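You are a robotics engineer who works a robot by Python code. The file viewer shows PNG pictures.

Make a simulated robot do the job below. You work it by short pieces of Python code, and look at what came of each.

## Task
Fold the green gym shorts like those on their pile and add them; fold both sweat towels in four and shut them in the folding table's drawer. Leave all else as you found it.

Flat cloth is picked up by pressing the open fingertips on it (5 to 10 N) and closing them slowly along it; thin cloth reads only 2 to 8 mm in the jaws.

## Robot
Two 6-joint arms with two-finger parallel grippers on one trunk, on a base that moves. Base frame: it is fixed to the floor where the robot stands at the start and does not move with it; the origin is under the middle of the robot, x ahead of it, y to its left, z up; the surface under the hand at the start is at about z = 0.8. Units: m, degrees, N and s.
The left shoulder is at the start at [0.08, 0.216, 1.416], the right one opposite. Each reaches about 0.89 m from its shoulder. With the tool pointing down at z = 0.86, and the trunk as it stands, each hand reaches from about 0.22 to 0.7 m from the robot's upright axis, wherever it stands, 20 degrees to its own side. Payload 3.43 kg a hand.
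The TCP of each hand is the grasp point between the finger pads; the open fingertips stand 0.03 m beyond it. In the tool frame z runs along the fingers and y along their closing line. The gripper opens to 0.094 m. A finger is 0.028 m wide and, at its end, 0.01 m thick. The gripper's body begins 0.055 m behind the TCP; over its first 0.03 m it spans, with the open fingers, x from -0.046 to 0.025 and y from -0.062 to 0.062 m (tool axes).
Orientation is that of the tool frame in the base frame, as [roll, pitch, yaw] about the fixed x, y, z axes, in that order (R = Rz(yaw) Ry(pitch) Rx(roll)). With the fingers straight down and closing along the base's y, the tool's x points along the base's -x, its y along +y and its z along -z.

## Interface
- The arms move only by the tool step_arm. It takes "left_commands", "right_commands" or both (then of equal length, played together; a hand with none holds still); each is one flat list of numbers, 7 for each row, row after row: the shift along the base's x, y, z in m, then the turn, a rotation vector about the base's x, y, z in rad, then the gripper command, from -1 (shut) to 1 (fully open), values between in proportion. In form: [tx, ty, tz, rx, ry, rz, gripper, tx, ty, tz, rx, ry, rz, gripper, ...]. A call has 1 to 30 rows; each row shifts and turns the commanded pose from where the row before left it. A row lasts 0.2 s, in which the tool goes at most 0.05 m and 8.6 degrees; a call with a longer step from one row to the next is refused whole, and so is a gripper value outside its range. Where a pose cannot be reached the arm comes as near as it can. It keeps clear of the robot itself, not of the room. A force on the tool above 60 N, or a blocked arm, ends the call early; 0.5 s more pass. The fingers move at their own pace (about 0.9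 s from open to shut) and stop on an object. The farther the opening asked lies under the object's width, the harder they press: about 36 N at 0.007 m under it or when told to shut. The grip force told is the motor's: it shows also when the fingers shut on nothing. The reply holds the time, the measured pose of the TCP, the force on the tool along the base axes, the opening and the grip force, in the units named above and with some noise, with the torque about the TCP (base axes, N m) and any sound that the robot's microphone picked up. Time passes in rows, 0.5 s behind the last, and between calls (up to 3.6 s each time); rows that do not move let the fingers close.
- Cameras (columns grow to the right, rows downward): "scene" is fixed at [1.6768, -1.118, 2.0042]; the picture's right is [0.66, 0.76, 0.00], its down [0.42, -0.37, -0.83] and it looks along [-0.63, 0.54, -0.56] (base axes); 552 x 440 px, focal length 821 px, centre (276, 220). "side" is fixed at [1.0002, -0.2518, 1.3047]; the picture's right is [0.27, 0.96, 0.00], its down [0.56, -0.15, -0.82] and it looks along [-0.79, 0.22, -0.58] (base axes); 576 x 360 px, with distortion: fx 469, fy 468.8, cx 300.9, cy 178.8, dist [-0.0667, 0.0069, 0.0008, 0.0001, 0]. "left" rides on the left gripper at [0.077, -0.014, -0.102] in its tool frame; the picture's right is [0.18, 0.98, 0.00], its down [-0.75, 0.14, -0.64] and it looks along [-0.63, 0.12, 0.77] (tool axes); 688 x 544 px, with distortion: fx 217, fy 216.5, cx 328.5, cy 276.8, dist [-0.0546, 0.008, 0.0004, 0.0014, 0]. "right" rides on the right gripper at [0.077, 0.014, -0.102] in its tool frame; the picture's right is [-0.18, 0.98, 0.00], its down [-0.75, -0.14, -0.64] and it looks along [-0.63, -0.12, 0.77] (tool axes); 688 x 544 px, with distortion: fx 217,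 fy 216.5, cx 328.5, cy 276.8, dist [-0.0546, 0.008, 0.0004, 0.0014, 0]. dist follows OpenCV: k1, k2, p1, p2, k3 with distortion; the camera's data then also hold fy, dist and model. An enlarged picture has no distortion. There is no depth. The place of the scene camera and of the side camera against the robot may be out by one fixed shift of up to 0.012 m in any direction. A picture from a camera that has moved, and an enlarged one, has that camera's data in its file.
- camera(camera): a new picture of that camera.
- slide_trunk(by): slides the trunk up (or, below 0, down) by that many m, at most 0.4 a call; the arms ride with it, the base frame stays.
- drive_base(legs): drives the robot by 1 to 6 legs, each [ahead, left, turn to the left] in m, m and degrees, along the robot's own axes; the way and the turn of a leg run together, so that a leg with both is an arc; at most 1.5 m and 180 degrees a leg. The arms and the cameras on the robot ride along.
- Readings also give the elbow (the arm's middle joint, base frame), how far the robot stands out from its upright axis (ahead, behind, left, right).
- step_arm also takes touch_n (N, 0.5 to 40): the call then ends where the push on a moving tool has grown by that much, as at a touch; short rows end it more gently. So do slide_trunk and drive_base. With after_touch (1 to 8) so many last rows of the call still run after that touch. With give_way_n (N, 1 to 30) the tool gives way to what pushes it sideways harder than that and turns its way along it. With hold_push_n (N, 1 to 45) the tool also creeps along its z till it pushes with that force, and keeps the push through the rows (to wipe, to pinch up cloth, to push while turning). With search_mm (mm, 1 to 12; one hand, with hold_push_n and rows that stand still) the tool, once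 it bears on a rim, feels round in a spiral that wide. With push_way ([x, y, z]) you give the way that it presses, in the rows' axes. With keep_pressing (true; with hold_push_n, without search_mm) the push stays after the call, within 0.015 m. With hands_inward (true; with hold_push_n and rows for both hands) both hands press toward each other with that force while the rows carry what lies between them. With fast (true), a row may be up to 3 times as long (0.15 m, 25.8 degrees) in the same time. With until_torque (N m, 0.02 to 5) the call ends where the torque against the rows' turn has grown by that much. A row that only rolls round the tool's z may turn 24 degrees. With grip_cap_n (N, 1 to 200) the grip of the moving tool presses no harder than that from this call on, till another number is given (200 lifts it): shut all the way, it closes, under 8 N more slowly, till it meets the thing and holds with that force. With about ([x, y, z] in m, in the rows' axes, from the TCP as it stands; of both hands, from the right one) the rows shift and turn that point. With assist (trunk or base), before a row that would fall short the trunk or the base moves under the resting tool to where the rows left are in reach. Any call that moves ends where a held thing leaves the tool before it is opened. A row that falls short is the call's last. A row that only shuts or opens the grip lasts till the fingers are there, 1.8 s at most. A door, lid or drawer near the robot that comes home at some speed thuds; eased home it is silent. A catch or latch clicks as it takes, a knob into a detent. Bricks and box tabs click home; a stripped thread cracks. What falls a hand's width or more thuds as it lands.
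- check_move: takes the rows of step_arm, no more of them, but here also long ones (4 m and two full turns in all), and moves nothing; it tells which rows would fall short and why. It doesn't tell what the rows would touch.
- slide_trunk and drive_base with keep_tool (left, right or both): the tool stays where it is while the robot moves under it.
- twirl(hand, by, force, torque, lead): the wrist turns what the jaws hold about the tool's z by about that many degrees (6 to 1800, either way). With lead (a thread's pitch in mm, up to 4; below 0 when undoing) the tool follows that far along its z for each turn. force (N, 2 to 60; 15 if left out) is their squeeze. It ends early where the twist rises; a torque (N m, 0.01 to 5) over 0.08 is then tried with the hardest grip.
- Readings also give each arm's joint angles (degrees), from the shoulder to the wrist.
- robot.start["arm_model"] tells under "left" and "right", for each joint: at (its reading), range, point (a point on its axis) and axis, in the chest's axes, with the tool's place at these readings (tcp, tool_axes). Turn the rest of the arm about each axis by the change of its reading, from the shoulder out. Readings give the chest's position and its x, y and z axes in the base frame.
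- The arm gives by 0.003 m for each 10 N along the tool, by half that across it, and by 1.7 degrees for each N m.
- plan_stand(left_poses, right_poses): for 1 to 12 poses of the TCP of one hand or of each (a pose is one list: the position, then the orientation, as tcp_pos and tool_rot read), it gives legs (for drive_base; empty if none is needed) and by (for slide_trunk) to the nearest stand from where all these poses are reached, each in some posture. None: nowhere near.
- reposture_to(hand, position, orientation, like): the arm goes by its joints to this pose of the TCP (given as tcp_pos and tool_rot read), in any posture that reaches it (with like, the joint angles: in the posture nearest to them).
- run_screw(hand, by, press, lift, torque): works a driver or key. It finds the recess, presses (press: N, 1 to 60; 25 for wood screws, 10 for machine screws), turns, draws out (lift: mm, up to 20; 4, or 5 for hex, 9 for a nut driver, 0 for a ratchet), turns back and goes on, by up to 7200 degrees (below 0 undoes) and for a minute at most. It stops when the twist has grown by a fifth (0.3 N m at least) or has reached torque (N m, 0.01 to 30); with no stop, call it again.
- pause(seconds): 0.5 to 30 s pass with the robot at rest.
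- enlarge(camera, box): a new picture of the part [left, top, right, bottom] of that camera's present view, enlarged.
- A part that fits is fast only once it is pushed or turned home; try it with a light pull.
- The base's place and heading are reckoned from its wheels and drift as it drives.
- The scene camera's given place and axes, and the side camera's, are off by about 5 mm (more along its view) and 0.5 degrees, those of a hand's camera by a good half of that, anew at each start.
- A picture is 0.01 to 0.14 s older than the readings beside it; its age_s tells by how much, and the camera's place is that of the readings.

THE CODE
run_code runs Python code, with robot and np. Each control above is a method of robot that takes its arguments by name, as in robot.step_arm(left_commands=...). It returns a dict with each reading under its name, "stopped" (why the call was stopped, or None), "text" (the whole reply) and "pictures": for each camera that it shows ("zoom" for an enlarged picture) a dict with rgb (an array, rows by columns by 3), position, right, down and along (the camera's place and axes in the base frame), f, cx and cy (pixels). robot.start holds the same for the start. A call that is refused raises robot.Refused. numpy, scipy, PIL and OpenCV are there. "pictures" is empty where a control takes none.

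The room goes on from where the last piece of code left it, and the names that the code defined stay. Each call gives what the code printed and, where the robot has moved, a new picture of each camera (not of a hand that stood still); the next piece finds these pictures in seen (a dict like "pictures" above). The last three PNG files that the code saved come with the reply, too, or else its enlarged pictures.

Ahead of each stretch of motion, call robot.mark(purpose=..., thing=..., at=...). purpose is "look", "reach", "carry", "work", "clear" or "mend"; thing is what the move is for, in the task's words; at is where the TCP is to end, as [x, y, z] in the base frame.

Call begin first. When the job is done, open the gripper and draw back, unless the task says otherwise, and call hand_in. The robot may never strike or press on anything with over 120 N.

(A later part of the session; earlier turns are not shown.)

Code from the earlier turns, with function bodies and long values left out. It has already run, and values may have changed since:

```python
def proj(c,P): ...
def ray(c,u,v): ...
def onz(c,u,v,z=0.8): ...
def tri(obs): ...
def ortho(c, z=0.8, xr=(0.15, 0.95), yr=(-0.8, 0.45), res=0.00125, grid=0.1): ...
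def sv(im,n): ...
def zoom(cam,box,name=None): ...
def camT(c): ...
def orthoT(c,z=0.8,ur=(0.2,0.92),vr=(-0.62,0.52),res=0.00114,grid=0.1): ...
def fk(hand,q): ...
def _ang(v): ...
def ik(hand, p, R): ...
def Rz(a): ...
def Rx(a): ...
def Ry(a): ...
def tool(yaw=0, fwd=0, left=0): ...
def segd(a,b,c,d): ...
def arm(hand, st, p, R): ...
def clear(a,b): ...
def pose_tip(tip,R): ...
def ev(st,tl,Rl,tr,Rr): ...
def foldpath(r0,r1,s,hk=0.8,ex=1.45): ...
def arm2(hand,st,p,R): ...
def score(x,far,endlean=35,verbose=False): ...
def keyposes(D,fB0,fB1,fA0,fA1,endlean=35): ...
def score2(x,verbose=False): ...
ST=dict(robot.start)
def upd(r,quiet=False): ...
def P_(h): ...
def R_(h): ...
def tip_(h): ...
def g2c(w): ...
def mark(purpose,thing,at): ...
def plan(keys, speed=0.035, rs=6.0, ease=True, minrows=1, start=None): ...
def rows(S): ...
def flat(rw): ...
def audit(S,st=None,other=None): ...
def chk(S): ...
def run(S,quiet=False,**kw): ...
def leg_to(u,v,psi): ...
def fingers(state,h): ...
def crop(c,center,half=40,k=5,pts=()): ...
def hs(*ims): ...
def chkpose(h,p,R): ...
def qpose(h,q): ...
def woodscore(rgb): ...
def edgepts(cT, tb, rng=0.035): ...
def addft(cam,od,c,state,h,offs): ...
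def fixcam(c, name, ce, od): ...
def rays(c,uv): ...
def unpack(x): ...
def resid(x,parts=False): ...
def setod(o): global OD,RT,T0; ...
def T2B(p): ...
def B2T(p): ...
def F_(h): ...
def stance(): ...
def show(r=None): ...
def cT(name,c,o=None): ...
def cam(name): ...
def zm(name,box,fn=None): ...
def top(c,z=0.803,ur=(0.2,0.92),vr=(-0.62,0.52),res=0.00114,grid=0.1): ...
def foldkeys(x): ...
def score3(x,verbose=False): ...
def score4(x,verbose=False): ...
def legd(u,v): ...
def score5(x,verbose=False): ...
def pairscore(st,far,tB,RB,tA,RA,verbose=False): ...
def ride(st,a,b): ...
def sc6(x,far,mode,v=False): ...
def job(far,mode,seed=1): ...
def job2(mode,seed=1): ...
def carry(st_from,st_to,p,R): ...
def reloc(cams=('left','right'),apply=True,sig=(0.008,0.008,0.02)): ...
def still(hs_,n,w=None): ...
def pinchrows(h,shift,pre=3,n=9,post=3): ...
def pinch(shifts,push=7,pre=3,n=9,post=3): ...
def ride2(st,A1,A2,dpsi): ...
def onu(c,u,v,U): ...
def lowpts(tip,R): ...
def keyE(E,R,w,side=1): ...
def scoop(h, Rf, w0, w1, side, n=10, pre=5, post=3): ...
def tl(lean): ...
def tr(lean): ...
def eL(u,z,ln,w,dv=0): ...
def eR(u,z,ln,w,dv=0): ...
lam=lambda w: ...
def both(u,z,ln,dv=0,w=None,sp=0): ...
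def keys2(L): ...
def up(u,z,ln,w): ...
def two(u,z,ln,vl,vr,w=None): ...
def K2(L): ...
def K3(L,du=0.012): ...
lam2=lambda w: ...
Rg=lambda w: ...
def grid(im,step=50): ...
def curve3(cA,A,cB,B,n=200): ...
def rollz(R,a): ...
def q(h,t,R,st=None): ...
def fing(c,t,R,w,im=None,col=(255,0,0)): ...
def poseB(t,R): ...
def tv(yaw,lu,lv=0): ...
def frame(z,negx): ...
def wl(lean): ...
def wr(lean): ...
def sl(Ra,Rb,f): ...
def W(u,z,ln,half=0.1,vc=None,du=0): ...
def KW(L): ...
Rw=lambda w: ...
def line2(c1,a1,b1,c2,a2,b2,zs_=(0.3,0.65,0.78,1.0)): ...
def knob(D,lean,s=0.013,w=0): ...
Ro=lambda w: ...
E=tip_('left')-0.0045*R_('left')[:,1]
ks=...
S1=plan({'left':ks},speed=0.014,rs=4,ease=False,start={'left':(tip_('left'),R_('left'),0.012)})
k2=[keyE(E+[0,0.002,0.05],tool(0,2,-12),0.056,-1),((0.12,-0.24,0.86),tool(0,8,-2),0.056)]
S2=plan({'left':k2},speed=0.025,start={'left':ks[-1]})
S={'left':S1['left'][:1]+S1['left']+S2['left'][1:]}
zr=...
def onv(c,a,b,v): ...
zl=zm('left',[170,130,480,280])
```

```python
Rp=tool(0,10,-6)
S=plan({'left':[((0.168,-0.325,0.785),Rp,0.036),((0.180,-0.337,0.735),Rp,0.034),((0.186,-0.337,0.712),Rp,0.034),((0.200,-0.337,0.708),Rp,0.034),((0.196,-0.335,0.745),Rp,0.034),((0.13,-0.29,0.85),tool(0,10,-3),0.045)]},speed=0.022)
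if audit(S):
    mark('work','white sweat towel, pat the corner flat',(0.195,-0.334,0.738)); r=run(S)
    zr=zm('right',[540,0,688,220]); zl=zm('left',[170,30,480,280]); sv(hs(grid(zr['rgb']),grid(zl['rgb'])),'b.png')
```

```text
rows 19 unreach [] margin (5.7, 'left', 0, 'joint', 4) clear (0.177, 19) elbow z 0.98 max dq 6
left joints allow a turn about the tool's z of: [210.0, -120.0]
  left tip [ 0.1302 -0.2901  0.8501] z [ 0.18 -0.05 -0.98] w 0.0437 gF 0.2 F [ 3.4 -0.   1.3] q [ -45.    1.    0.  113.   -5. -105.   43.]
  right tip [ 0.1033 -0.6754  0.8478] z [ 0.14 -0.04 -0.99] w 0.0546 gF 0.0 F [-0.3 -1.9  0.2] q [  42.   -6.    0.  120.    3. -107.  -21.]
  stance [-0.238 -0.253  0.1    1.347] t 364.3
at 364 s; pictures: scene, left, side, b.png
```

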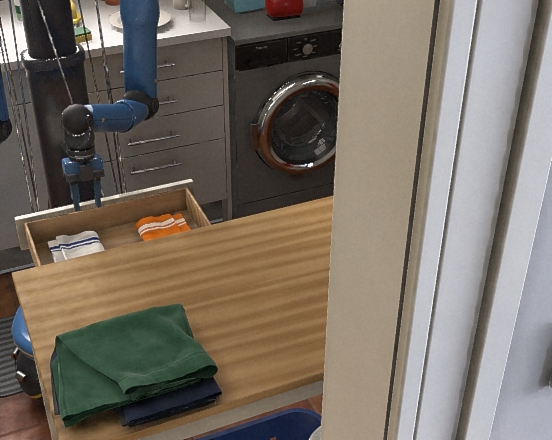

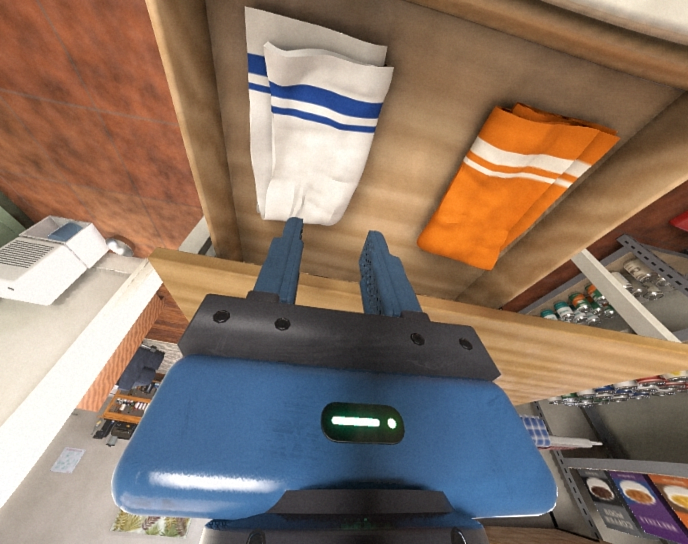

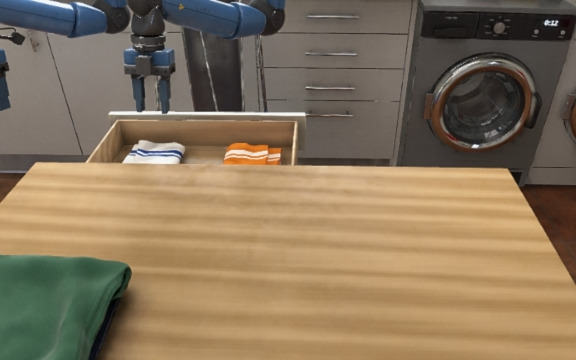

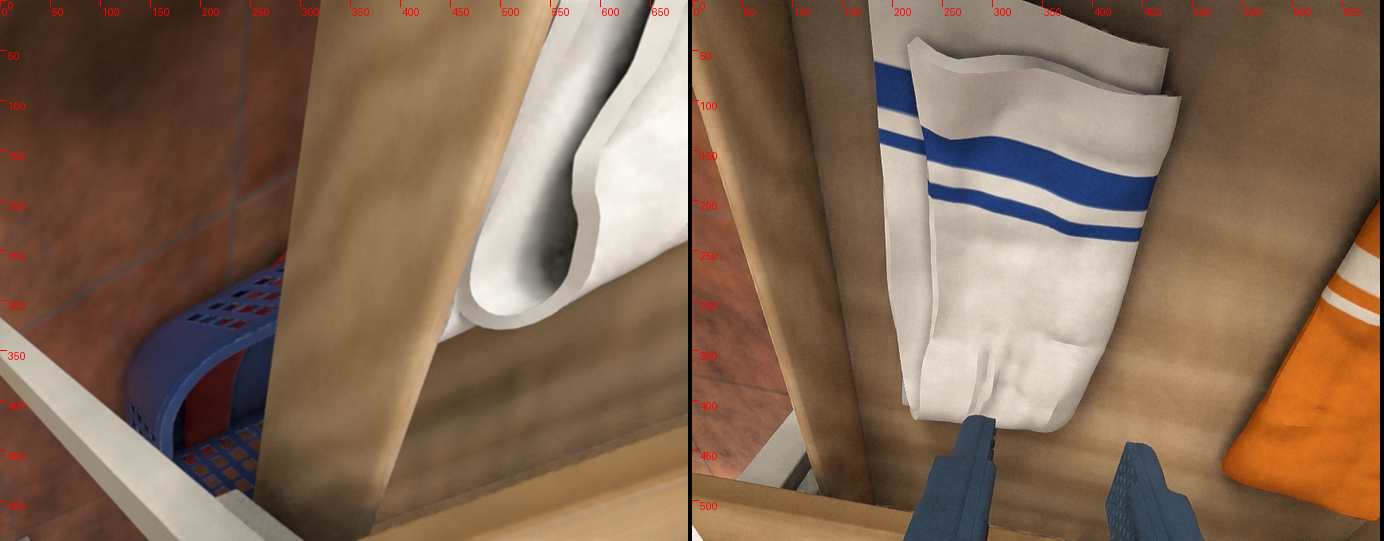

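```python
cr=cam('right'); cs=cam('scene'); print(ST['stands out'])
print([onz(cr,a,b,0.003).round(2) for a,b in [(212,42),(186,0),(248,0)]])
print([onz(cs,a,b,0.003).round(2) for a,b in [(0,398),(25,392),(0,320),(12,318)]])
sv(hs(top(cr,0.003,(-0.8,0.5),(-1.2,0.2),0.003,0.2),top(cs,0.003,(-0.8,0.5),(-1.2,0.2),0.003,0.2)),'a.png')
```

```text
[0.4, 0.36, 0.37, 0.48]
[array([-0.17, -0.9 ,  0.  ]), array([-0.26, -0.9 ,  0.  ]), array([-0.17, -0.75,  0.  ])]
[array([-0.17, -0.61,  0.  ]), array([-0.16, -0.53,  0.  ]), array([-0.57, -0.55,  0.  ]), array([-0.56, -0.51,  0.  ])]
at 364 s; pictures: a.png
```

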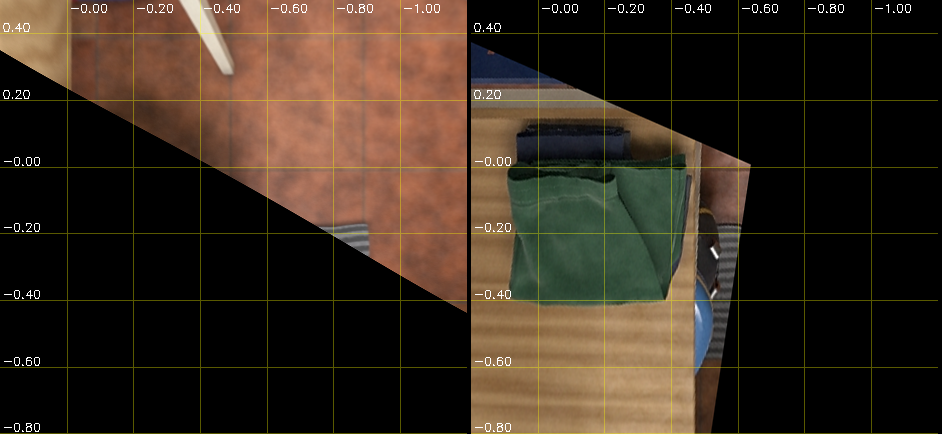

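```python
mark('reach','drawer knob',(0.0,-0.31,0.88))
r=robot.drive_base(legs=[leg_to(-0.37,-0.275,0)]); upd(r,True); print(r['stopped']); show()
cl=cam('left'); print(proj(cl,[-0.05,-0.2115,0.719]))
t,R,_=knob(0.301,24)
S=plan({'left':[((-0.055,-0.255,0.84),tool(0,18,0),0.055),(t-0.05*R[:,2],R,0.058)]},speed=0.028)
ok=audit(S); txt=robot.check_move(left_commands=flat(rows(S['left'])))['text']; print(txt)
if ok and 'every row' in txt:
    mark('reach','drawer knob',S['left'][-1][0]); r=run(S)
    zl=zm('left',[280,140,400,250]); sv(grid(fing(zl,t,R,0.05)),'a.png')
```

```text
None
  left tip [-0.0043 -0.3141  0.8503] z [ 0.18 -0.05 -0.98] w 0.0437 gF 0.2 F [ 1.3  0.1 -1. ] q [ -45.    1.    0.  113.   -5. -105.   43.]
  right tip [-0.0319 -0.6994  0.8479] z [ 0.14 -0.05 -0.99] w 0.0546 gF 0.0 F [1.3 1.  1. ] q [  42.   -6.    0.  120.    3. -107.  -21.]
  stance [-0.37  -0.275  0.1    1.347] t 366.2
[445.8590924  146.28570011]
rows 8 unreach [] margin (4.7, 'left', 4, 'joint', 0) clear (0.171, 2) elbow z 0.98 max dq 7
every row is in reach
left joints allow a turn about the tool's z of: [220.0, -120.0]
  left tip [-0.0638 -0.2112  0.7525] z [ 0.4   0.   -0.92] w 0.0587 gF 0.0 F [1.4 0.8 1.8] q [-50. -24.   0. 115. -18. -76.  52.]
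  right tip [-0.0313 -0.6993  0.8478] z [ 0.14 -0.05 -0.99] w 0.0546 gF 0.1 F [1.2 0.2 0.6] q [  42.   -6.    0.  120.    3. -107.  -21.]
  stance [-0.37  -0.275  0.1    1.347] t 368.3
at 368 s; pictures: scene, right, left, side, a.png
```

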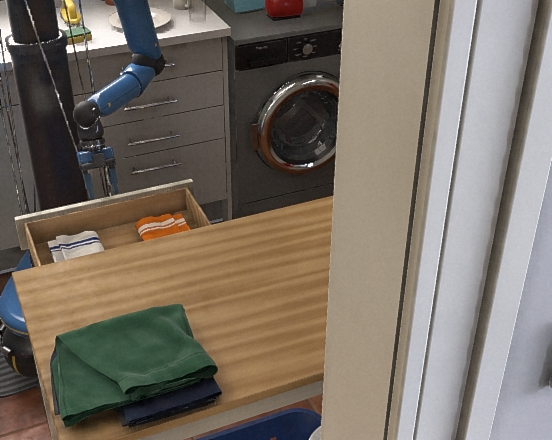

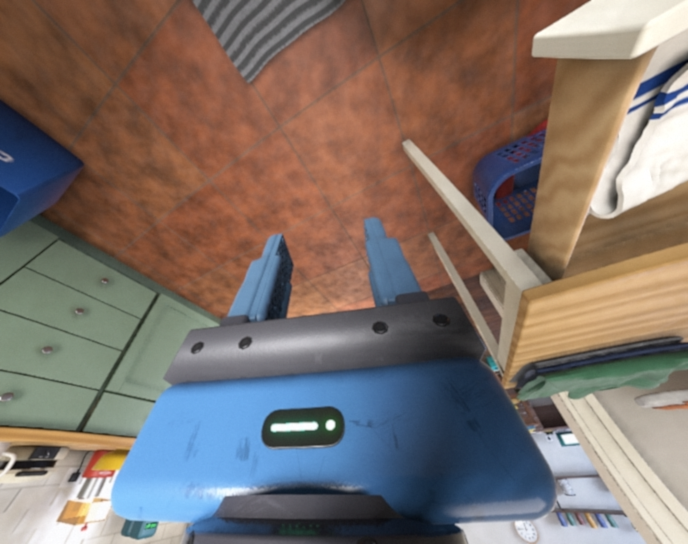

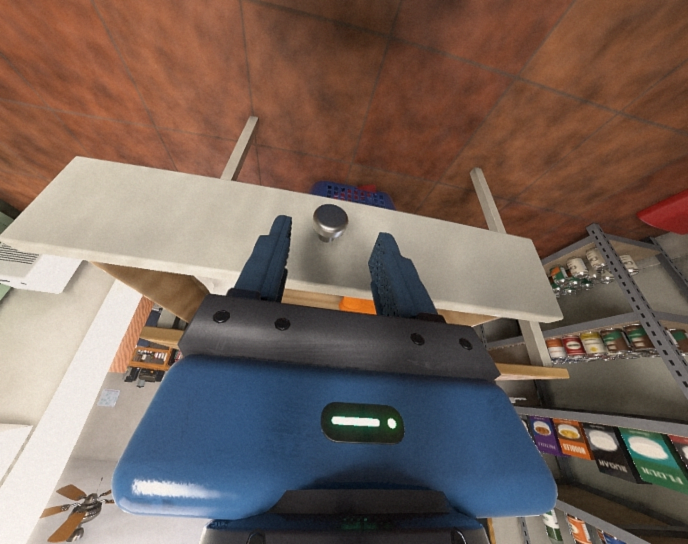

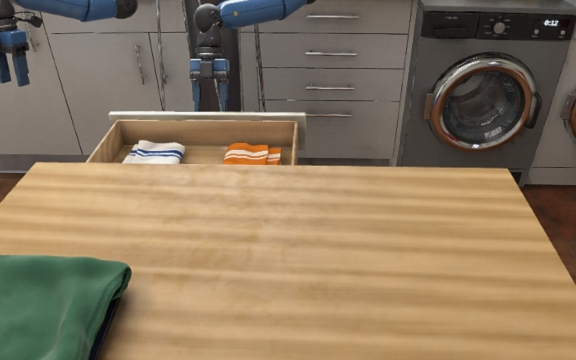

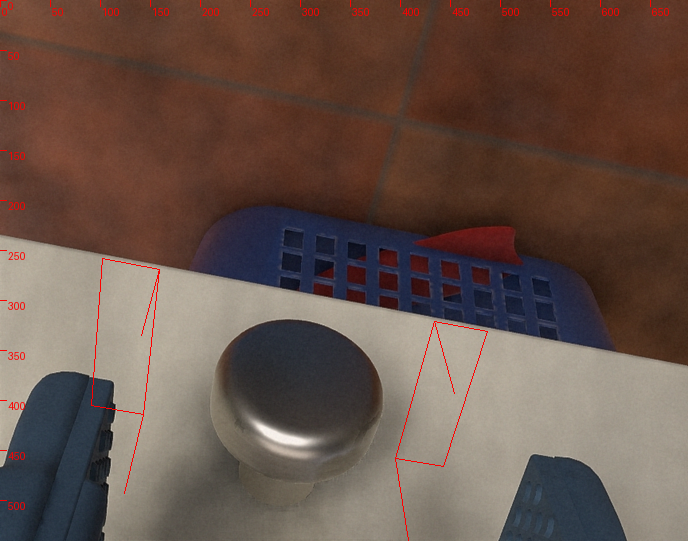

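```python
cl=cam('left'); F=onz(zl,297,385,0.719); print(F,'dia',172/zl['f']*((F-zl['position'])@zl['along']))
z1=zm('left',[50,135,110,180]); z2=zm('left',[505,215,565,262]); sv(hs(grid(z1['rgb']),grid(z2['rgb'])),'a.png')
a=onz(cl,77,156,0.6705); b=onz(cl,532,238.5,0.6705); print(a,b,np.degrees(np.arctan2(b[0]-a[0],b[1]-a[1])))
```

```text
[-0.05327056 -0.21004759  0.719     ] dia 0.029924669337421293
[-0.02756934 -0.45978862  0.6705    ] [-0.03028477  0.03939838  0.6705    ] -0.3116685915570871
at 368 s; pictures: a.png
```

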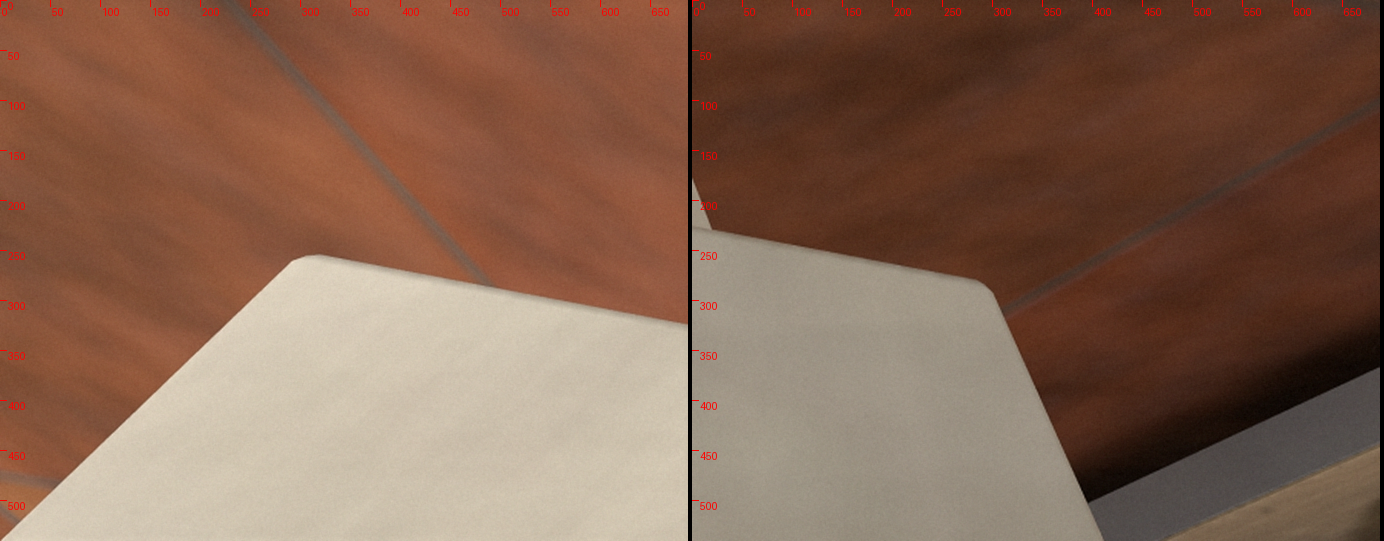

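```python
KN=np.array([0.253,-0.2100,0.719])
S=plan({'left':[knob(0.301,24,w=0.048)]},speed=0.016)
L=S['left']
for w in (0.04,0.032,0.02,0,0,0): L.append((L[-1][0],L[-1][1],w))
if audit(S):
    r=run(S)
    if not r['stopped'] and 0.024<ST['left_gripper_width']<0.034:
        t,R,_=knob(0.301,24); dv=tip_('left')[1]-t[1]; fy=F_('left')[1]; print(dv,fy)
        off=np.array([0,dv+0.0002*fy,0])
        ks=[knob(0.2,30),knob(0.08,40),knob(0.03,42)]
        ks=[(k[0]+off+[0,0.0004*i,0],k[1],0) for i,k in enumerate(ks)]
        S=plan({'left':ks},speed=0.018,rs=4,start={'left':(t,R,0)})
        if audit(S):
            mark('work','drawer, push shut',S['left'][-1][0]); r=run(S)
```

```text
rows 11 unreach [] margin (5.8, 'left', 0, 'joint', 0) clear (0.196, 0) elbow z 1.0 max dq 3
left joints allow a turn about the tool's z of: [220.0, -120.0]
  left tip [-0.042  -0.2125  0.7073] z [ 0.41 -0.   -0.91] w 0.0296 gF 35.9 F [ 1.3 -4.8  0.1] q [-45. -21.   0. 104. -18. -67.  50.]
  right tip [-0.0313 -0.6998  0.8476] z [ 0.14 -0.05 -0.99] w 0.0546 gF 0.0 F [1.1 0.6 0.8] q [  42.   -6.    0.  120.    3. -107.  -21.]
  stance [-0.37  -0.274  0.1    1.347] t 371.2
-0.0025418317280286318 -4.842216450751537
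rows 16 unreach [] margin (10.0, 'left', 0, 'joint', 0) clear (0.211, 0) elbow z 0.98 max dq 4
left joints allow a turn about the tool's z of: [210.0, -130.0]
  left tip [ 0.2276 -0.213   0.709 ] z [ 0.66 -0.   -0.75] w 0.0296 gF 35.8 F [-9.3 -1.3 -0.7] q [-23.   9.   0.  67. -24. -40.  36.]
  right tip [-0.0322 -0.6996  0.848 ] z [ 0.14 -0.05 -0.99] w 0.0546 gF 0.0 F [1.6 0.1 0.3] q [  42.   -6.    0.  121.    3. -107.  -21.]
  stance [-0.37  -0.275  0.1    1.347] t 374.8
at 375 s; pictures: scene, left, side
```

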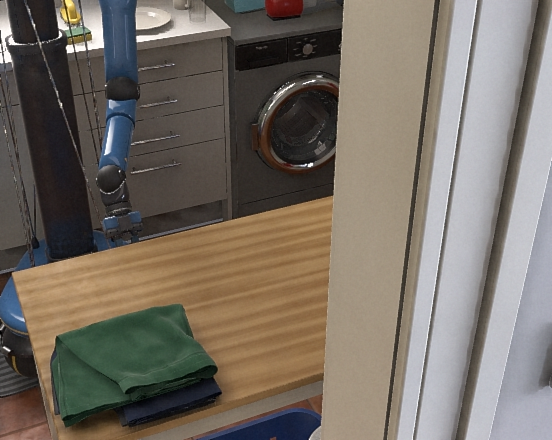

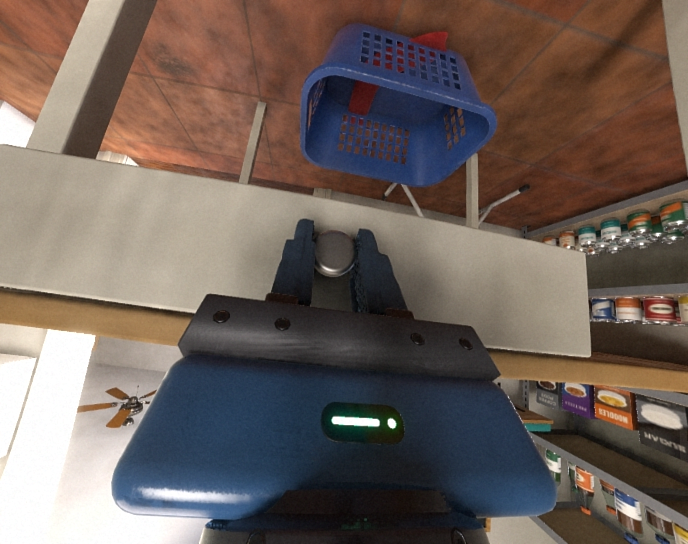

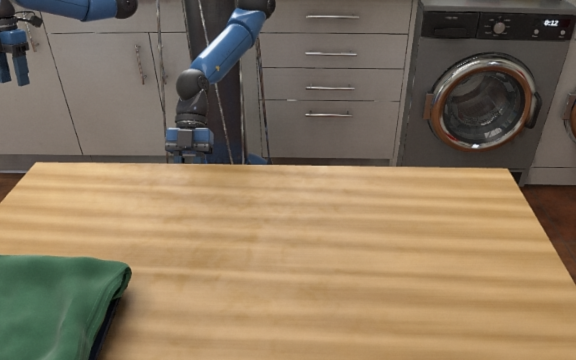

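```python
t=tip_('left')
S=plan({'left':[(t+[0.048,0,0],None,0)]},speed=0.004,ease=False)
mark('work','drawer, push shut',P_('left')+[0.034,0,0])
r=run(S,touch_n=14); print(r['stopped']); print([l for l in r['text'].split('\n') if 'sound' in l.lower() or 'heard' in l.lower()])
```

```text
STOPPED: stopped in row 12 (left hand): the force on the tool changed by as much as was asked; the commanded pose now lies on the row's line, as far along as the tool got
left joints allow a turn about the tool's z of: [210.0, -130.0] | heard: thud | stopped in row 12 (left hand): the force on the tool changed by as much as was asked; the commanded pose now lies on the row's line, as far along as the tool got
  left tip [ 0.261 -0.213  0.709] z [ 0.66 -0.   -0.75] w 0.0296 gF 36.0 F [-3.9 -0.3 -0.1] q [-21.  15.   0.  59. -23. -37.  35.]
  right tip [-0.0324 -0.6995  0.8484] z [ 0.14 -0.05 -0.99] w 0.0546 gF 0.1 F [ 0.8 -0.1  0.1] q [  42.   -6.    0.  120.    3. -107.  -21.]
  stance [-0.373 -0.275 -0.     1.347] t 377.7
stopped in row 12 (left hand): the force on the tool changed by as much as was asked; the commanded pose now lies on the row's line, as far along as the tool got
['heard: thud']
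at 378 s; pictures: scene, left, side
```

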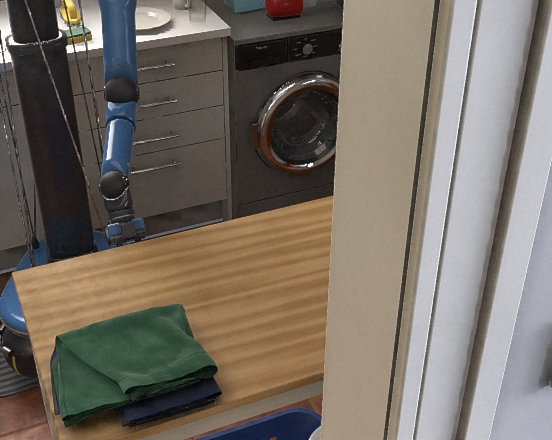

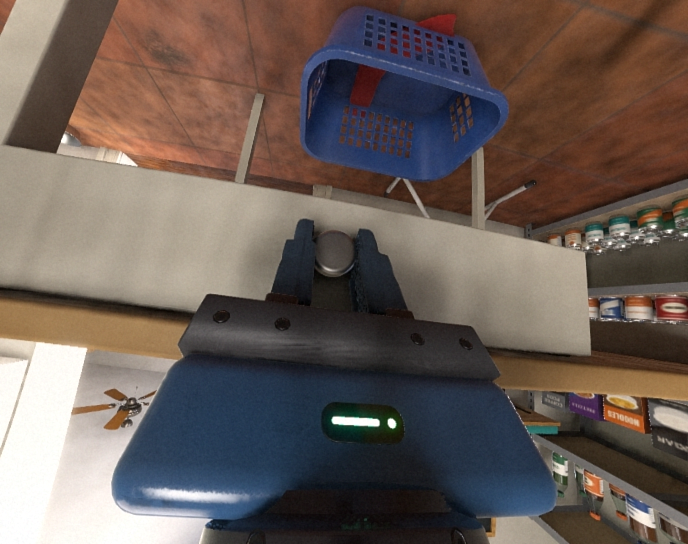

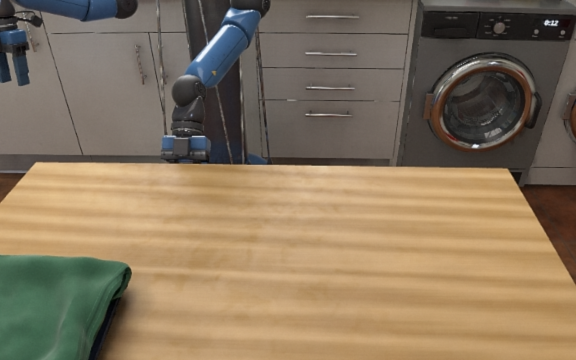

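```python
R=R_('left'); t=tip_('left'); p=P_('left')
S0=[(p,R,0.03)]+[(p,R,w) for w in (0.045,0.06,0.07)]
S1=plan({'left':[(t-0.06*R[:,2]+[-0.01,0,0],R,0.08),((0.12,-0.19,0.84),tool(0,30,0),0.094)]},speed=0.028,start={'left':(t,R,0.07)})
S={'left':S0+S1['left'][1:]}
n=len(S['left']); S['right']=[(P_('right'),R_('right'),0.055)]+[(P_('right'),R_('right'),0.094)]*(n-1)
del S['right']
if audit(S):
    mark('clear','drawer knob',S['left'][-1][0]); r=run(S)
    cl=cam('left'); cr=cam('right')
    zl=zm('left',[100,60,560,300]); zr=zm('right',[480,130,688,330]); zs=zm('scene',[30,280,240,440])
    sv(grid(zl['rgb']),'a.png'); sv(grid(zr['rgb']),'b.png'); sv(zs['rgb'],'c.png')
```

```text
rows 11 unreach [] margin (30.4, 'left', 8, 'joint', 0) clear (0.28, 8) elbow z 0.98 max dq 9
left joints allow a turn about the tool's z of: [190.0, -140.0]
  left tip [ 0.122  -0.1896  0.8415] z [ 0.51 -0.   -0.86] w 0.094 gF 0.0 F [ 2.5 -1.4  0. ] q [-24.  -5.   0. 112. -12. -79.  23.]
  right tip [-0.0313 -0.6993  0.8478] z [ 0.14 -0.05 -0.99] w 0.0546 gF 0.0 F [ 0.8 -0.6  0.2] q [  42.   -6.    0.  120.    3. -107.  -21.]
  stance [-0.374 -0.275 -0.     1.347] t 382.0
at 382 s; pictures: scene, left, side, a.png, b.png, c.png
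```

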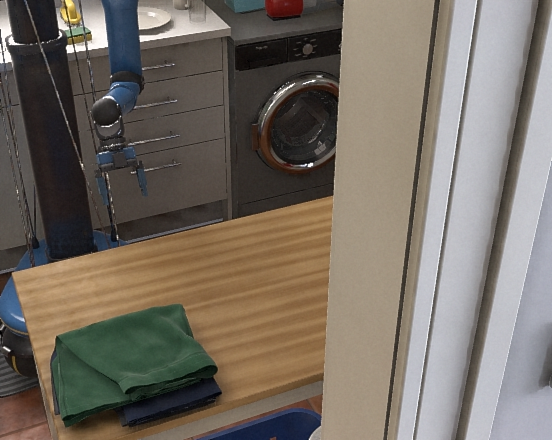

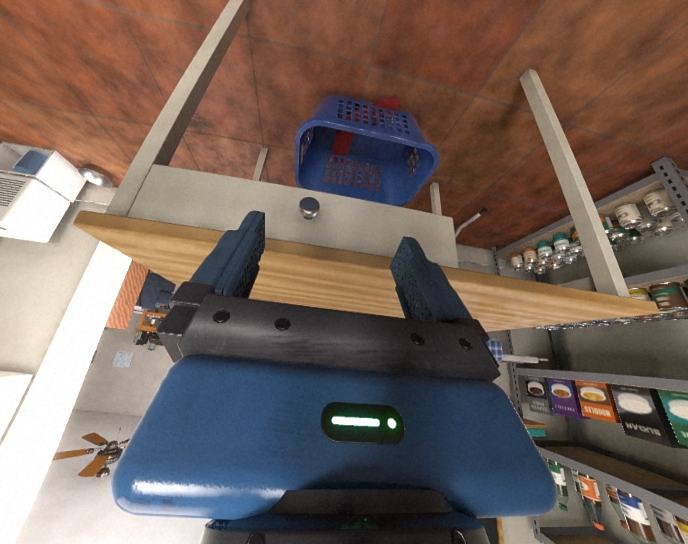

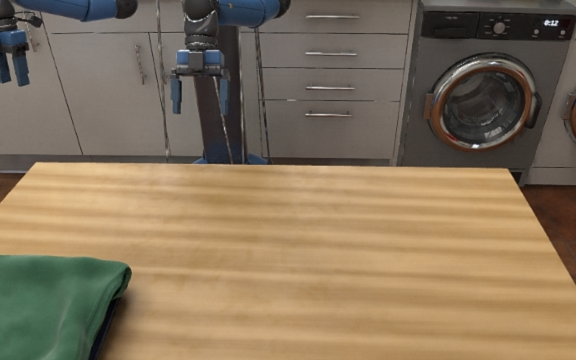

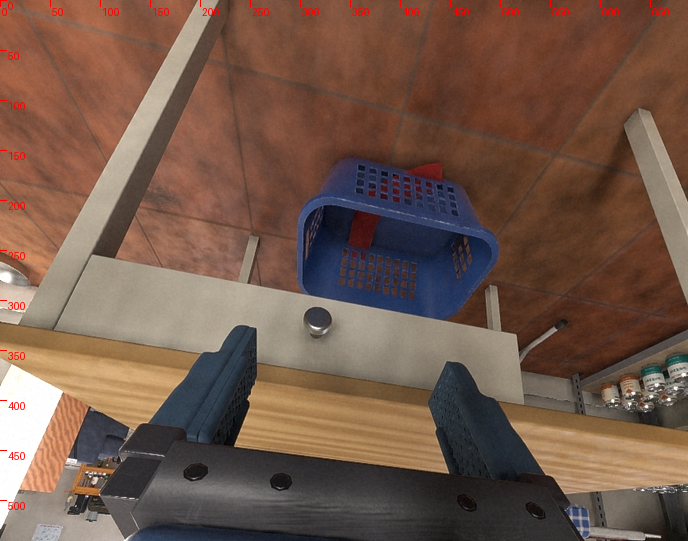

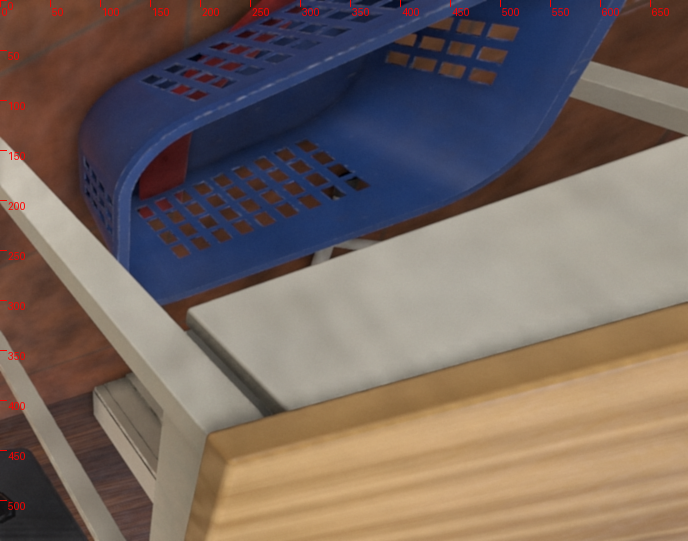

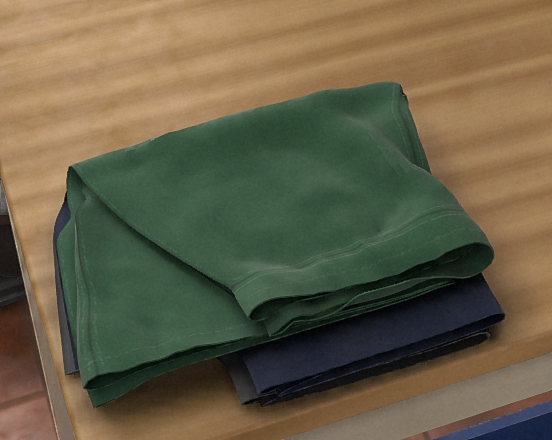

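```python
print('front',onz(zl,92,254,0.6705),onz(zl,517,334,0.6705),'knob',onz(zl,318,318,0.719),'edge',onz(zl,140,362,0.7985),onz(zl,600,436,0.7985),'edge low',onz(zl,140,344,0.7765),onz(zl,600,417,0.7765))
s0=robot.start['pictures']; cs=cam('scene'); cd=cam('side')
sv(np.vstack([hs(s0['scene']['rgb'],s0['side']['rgb']),hs(cs['rgb'],cd['rgb'])]),'a.png')
sv(hs(s0['left']['rgb'],s0['right']['rgb']),'b.png')
```

```text
front [ 0.26987203 -0.45947485  0.6705    ] [0.26809163 0.03978776 0.6705    ] knob [ 0.24405889 -0.20960669  0.719     ] edge [ 0.24576231 -0.36012685  0.7985    ] [0.25350633 0.11517866 0.7985    ] edge low [ 0.25392544 -0.37067607  0.7765    ] [0.25126597 0.11748603 0.7765    ]
at 382 s; pictures: a.png, b.png
```

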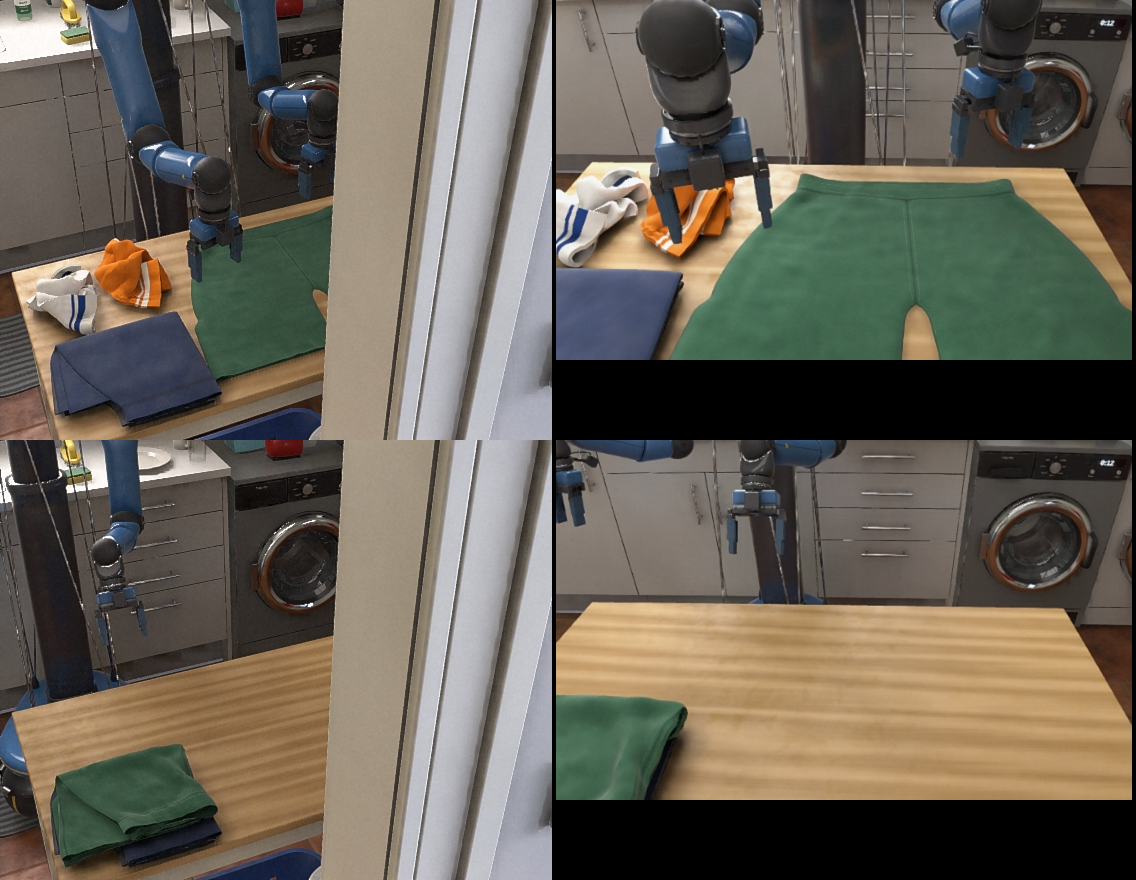

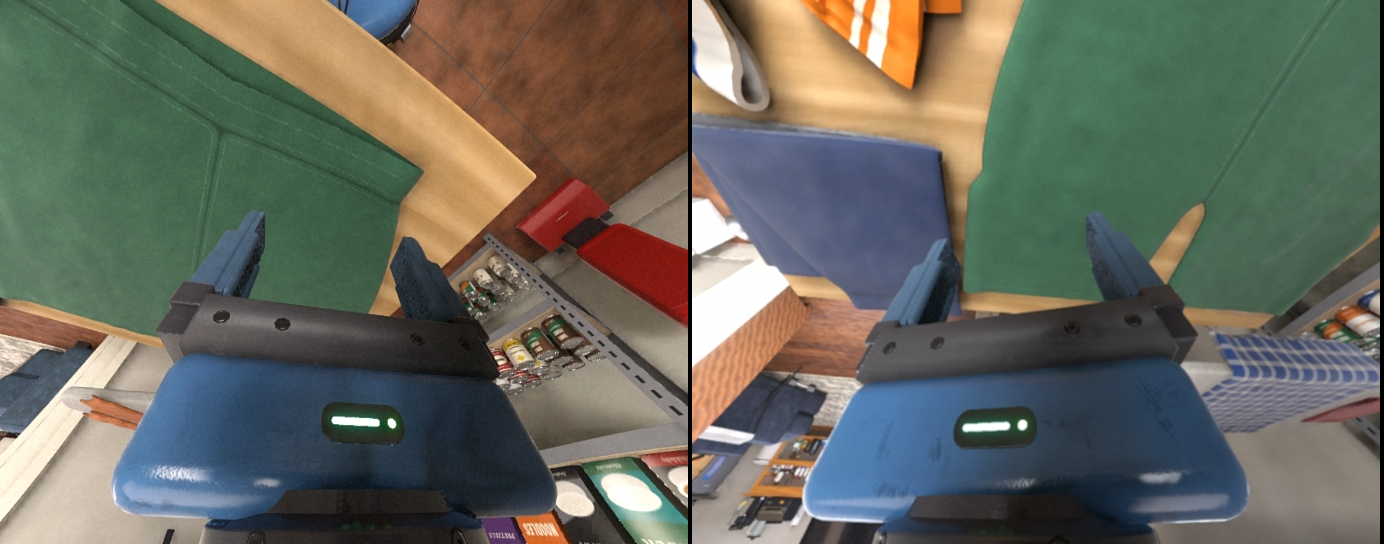

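Request:
hand_in()

```text
Handed in.
```

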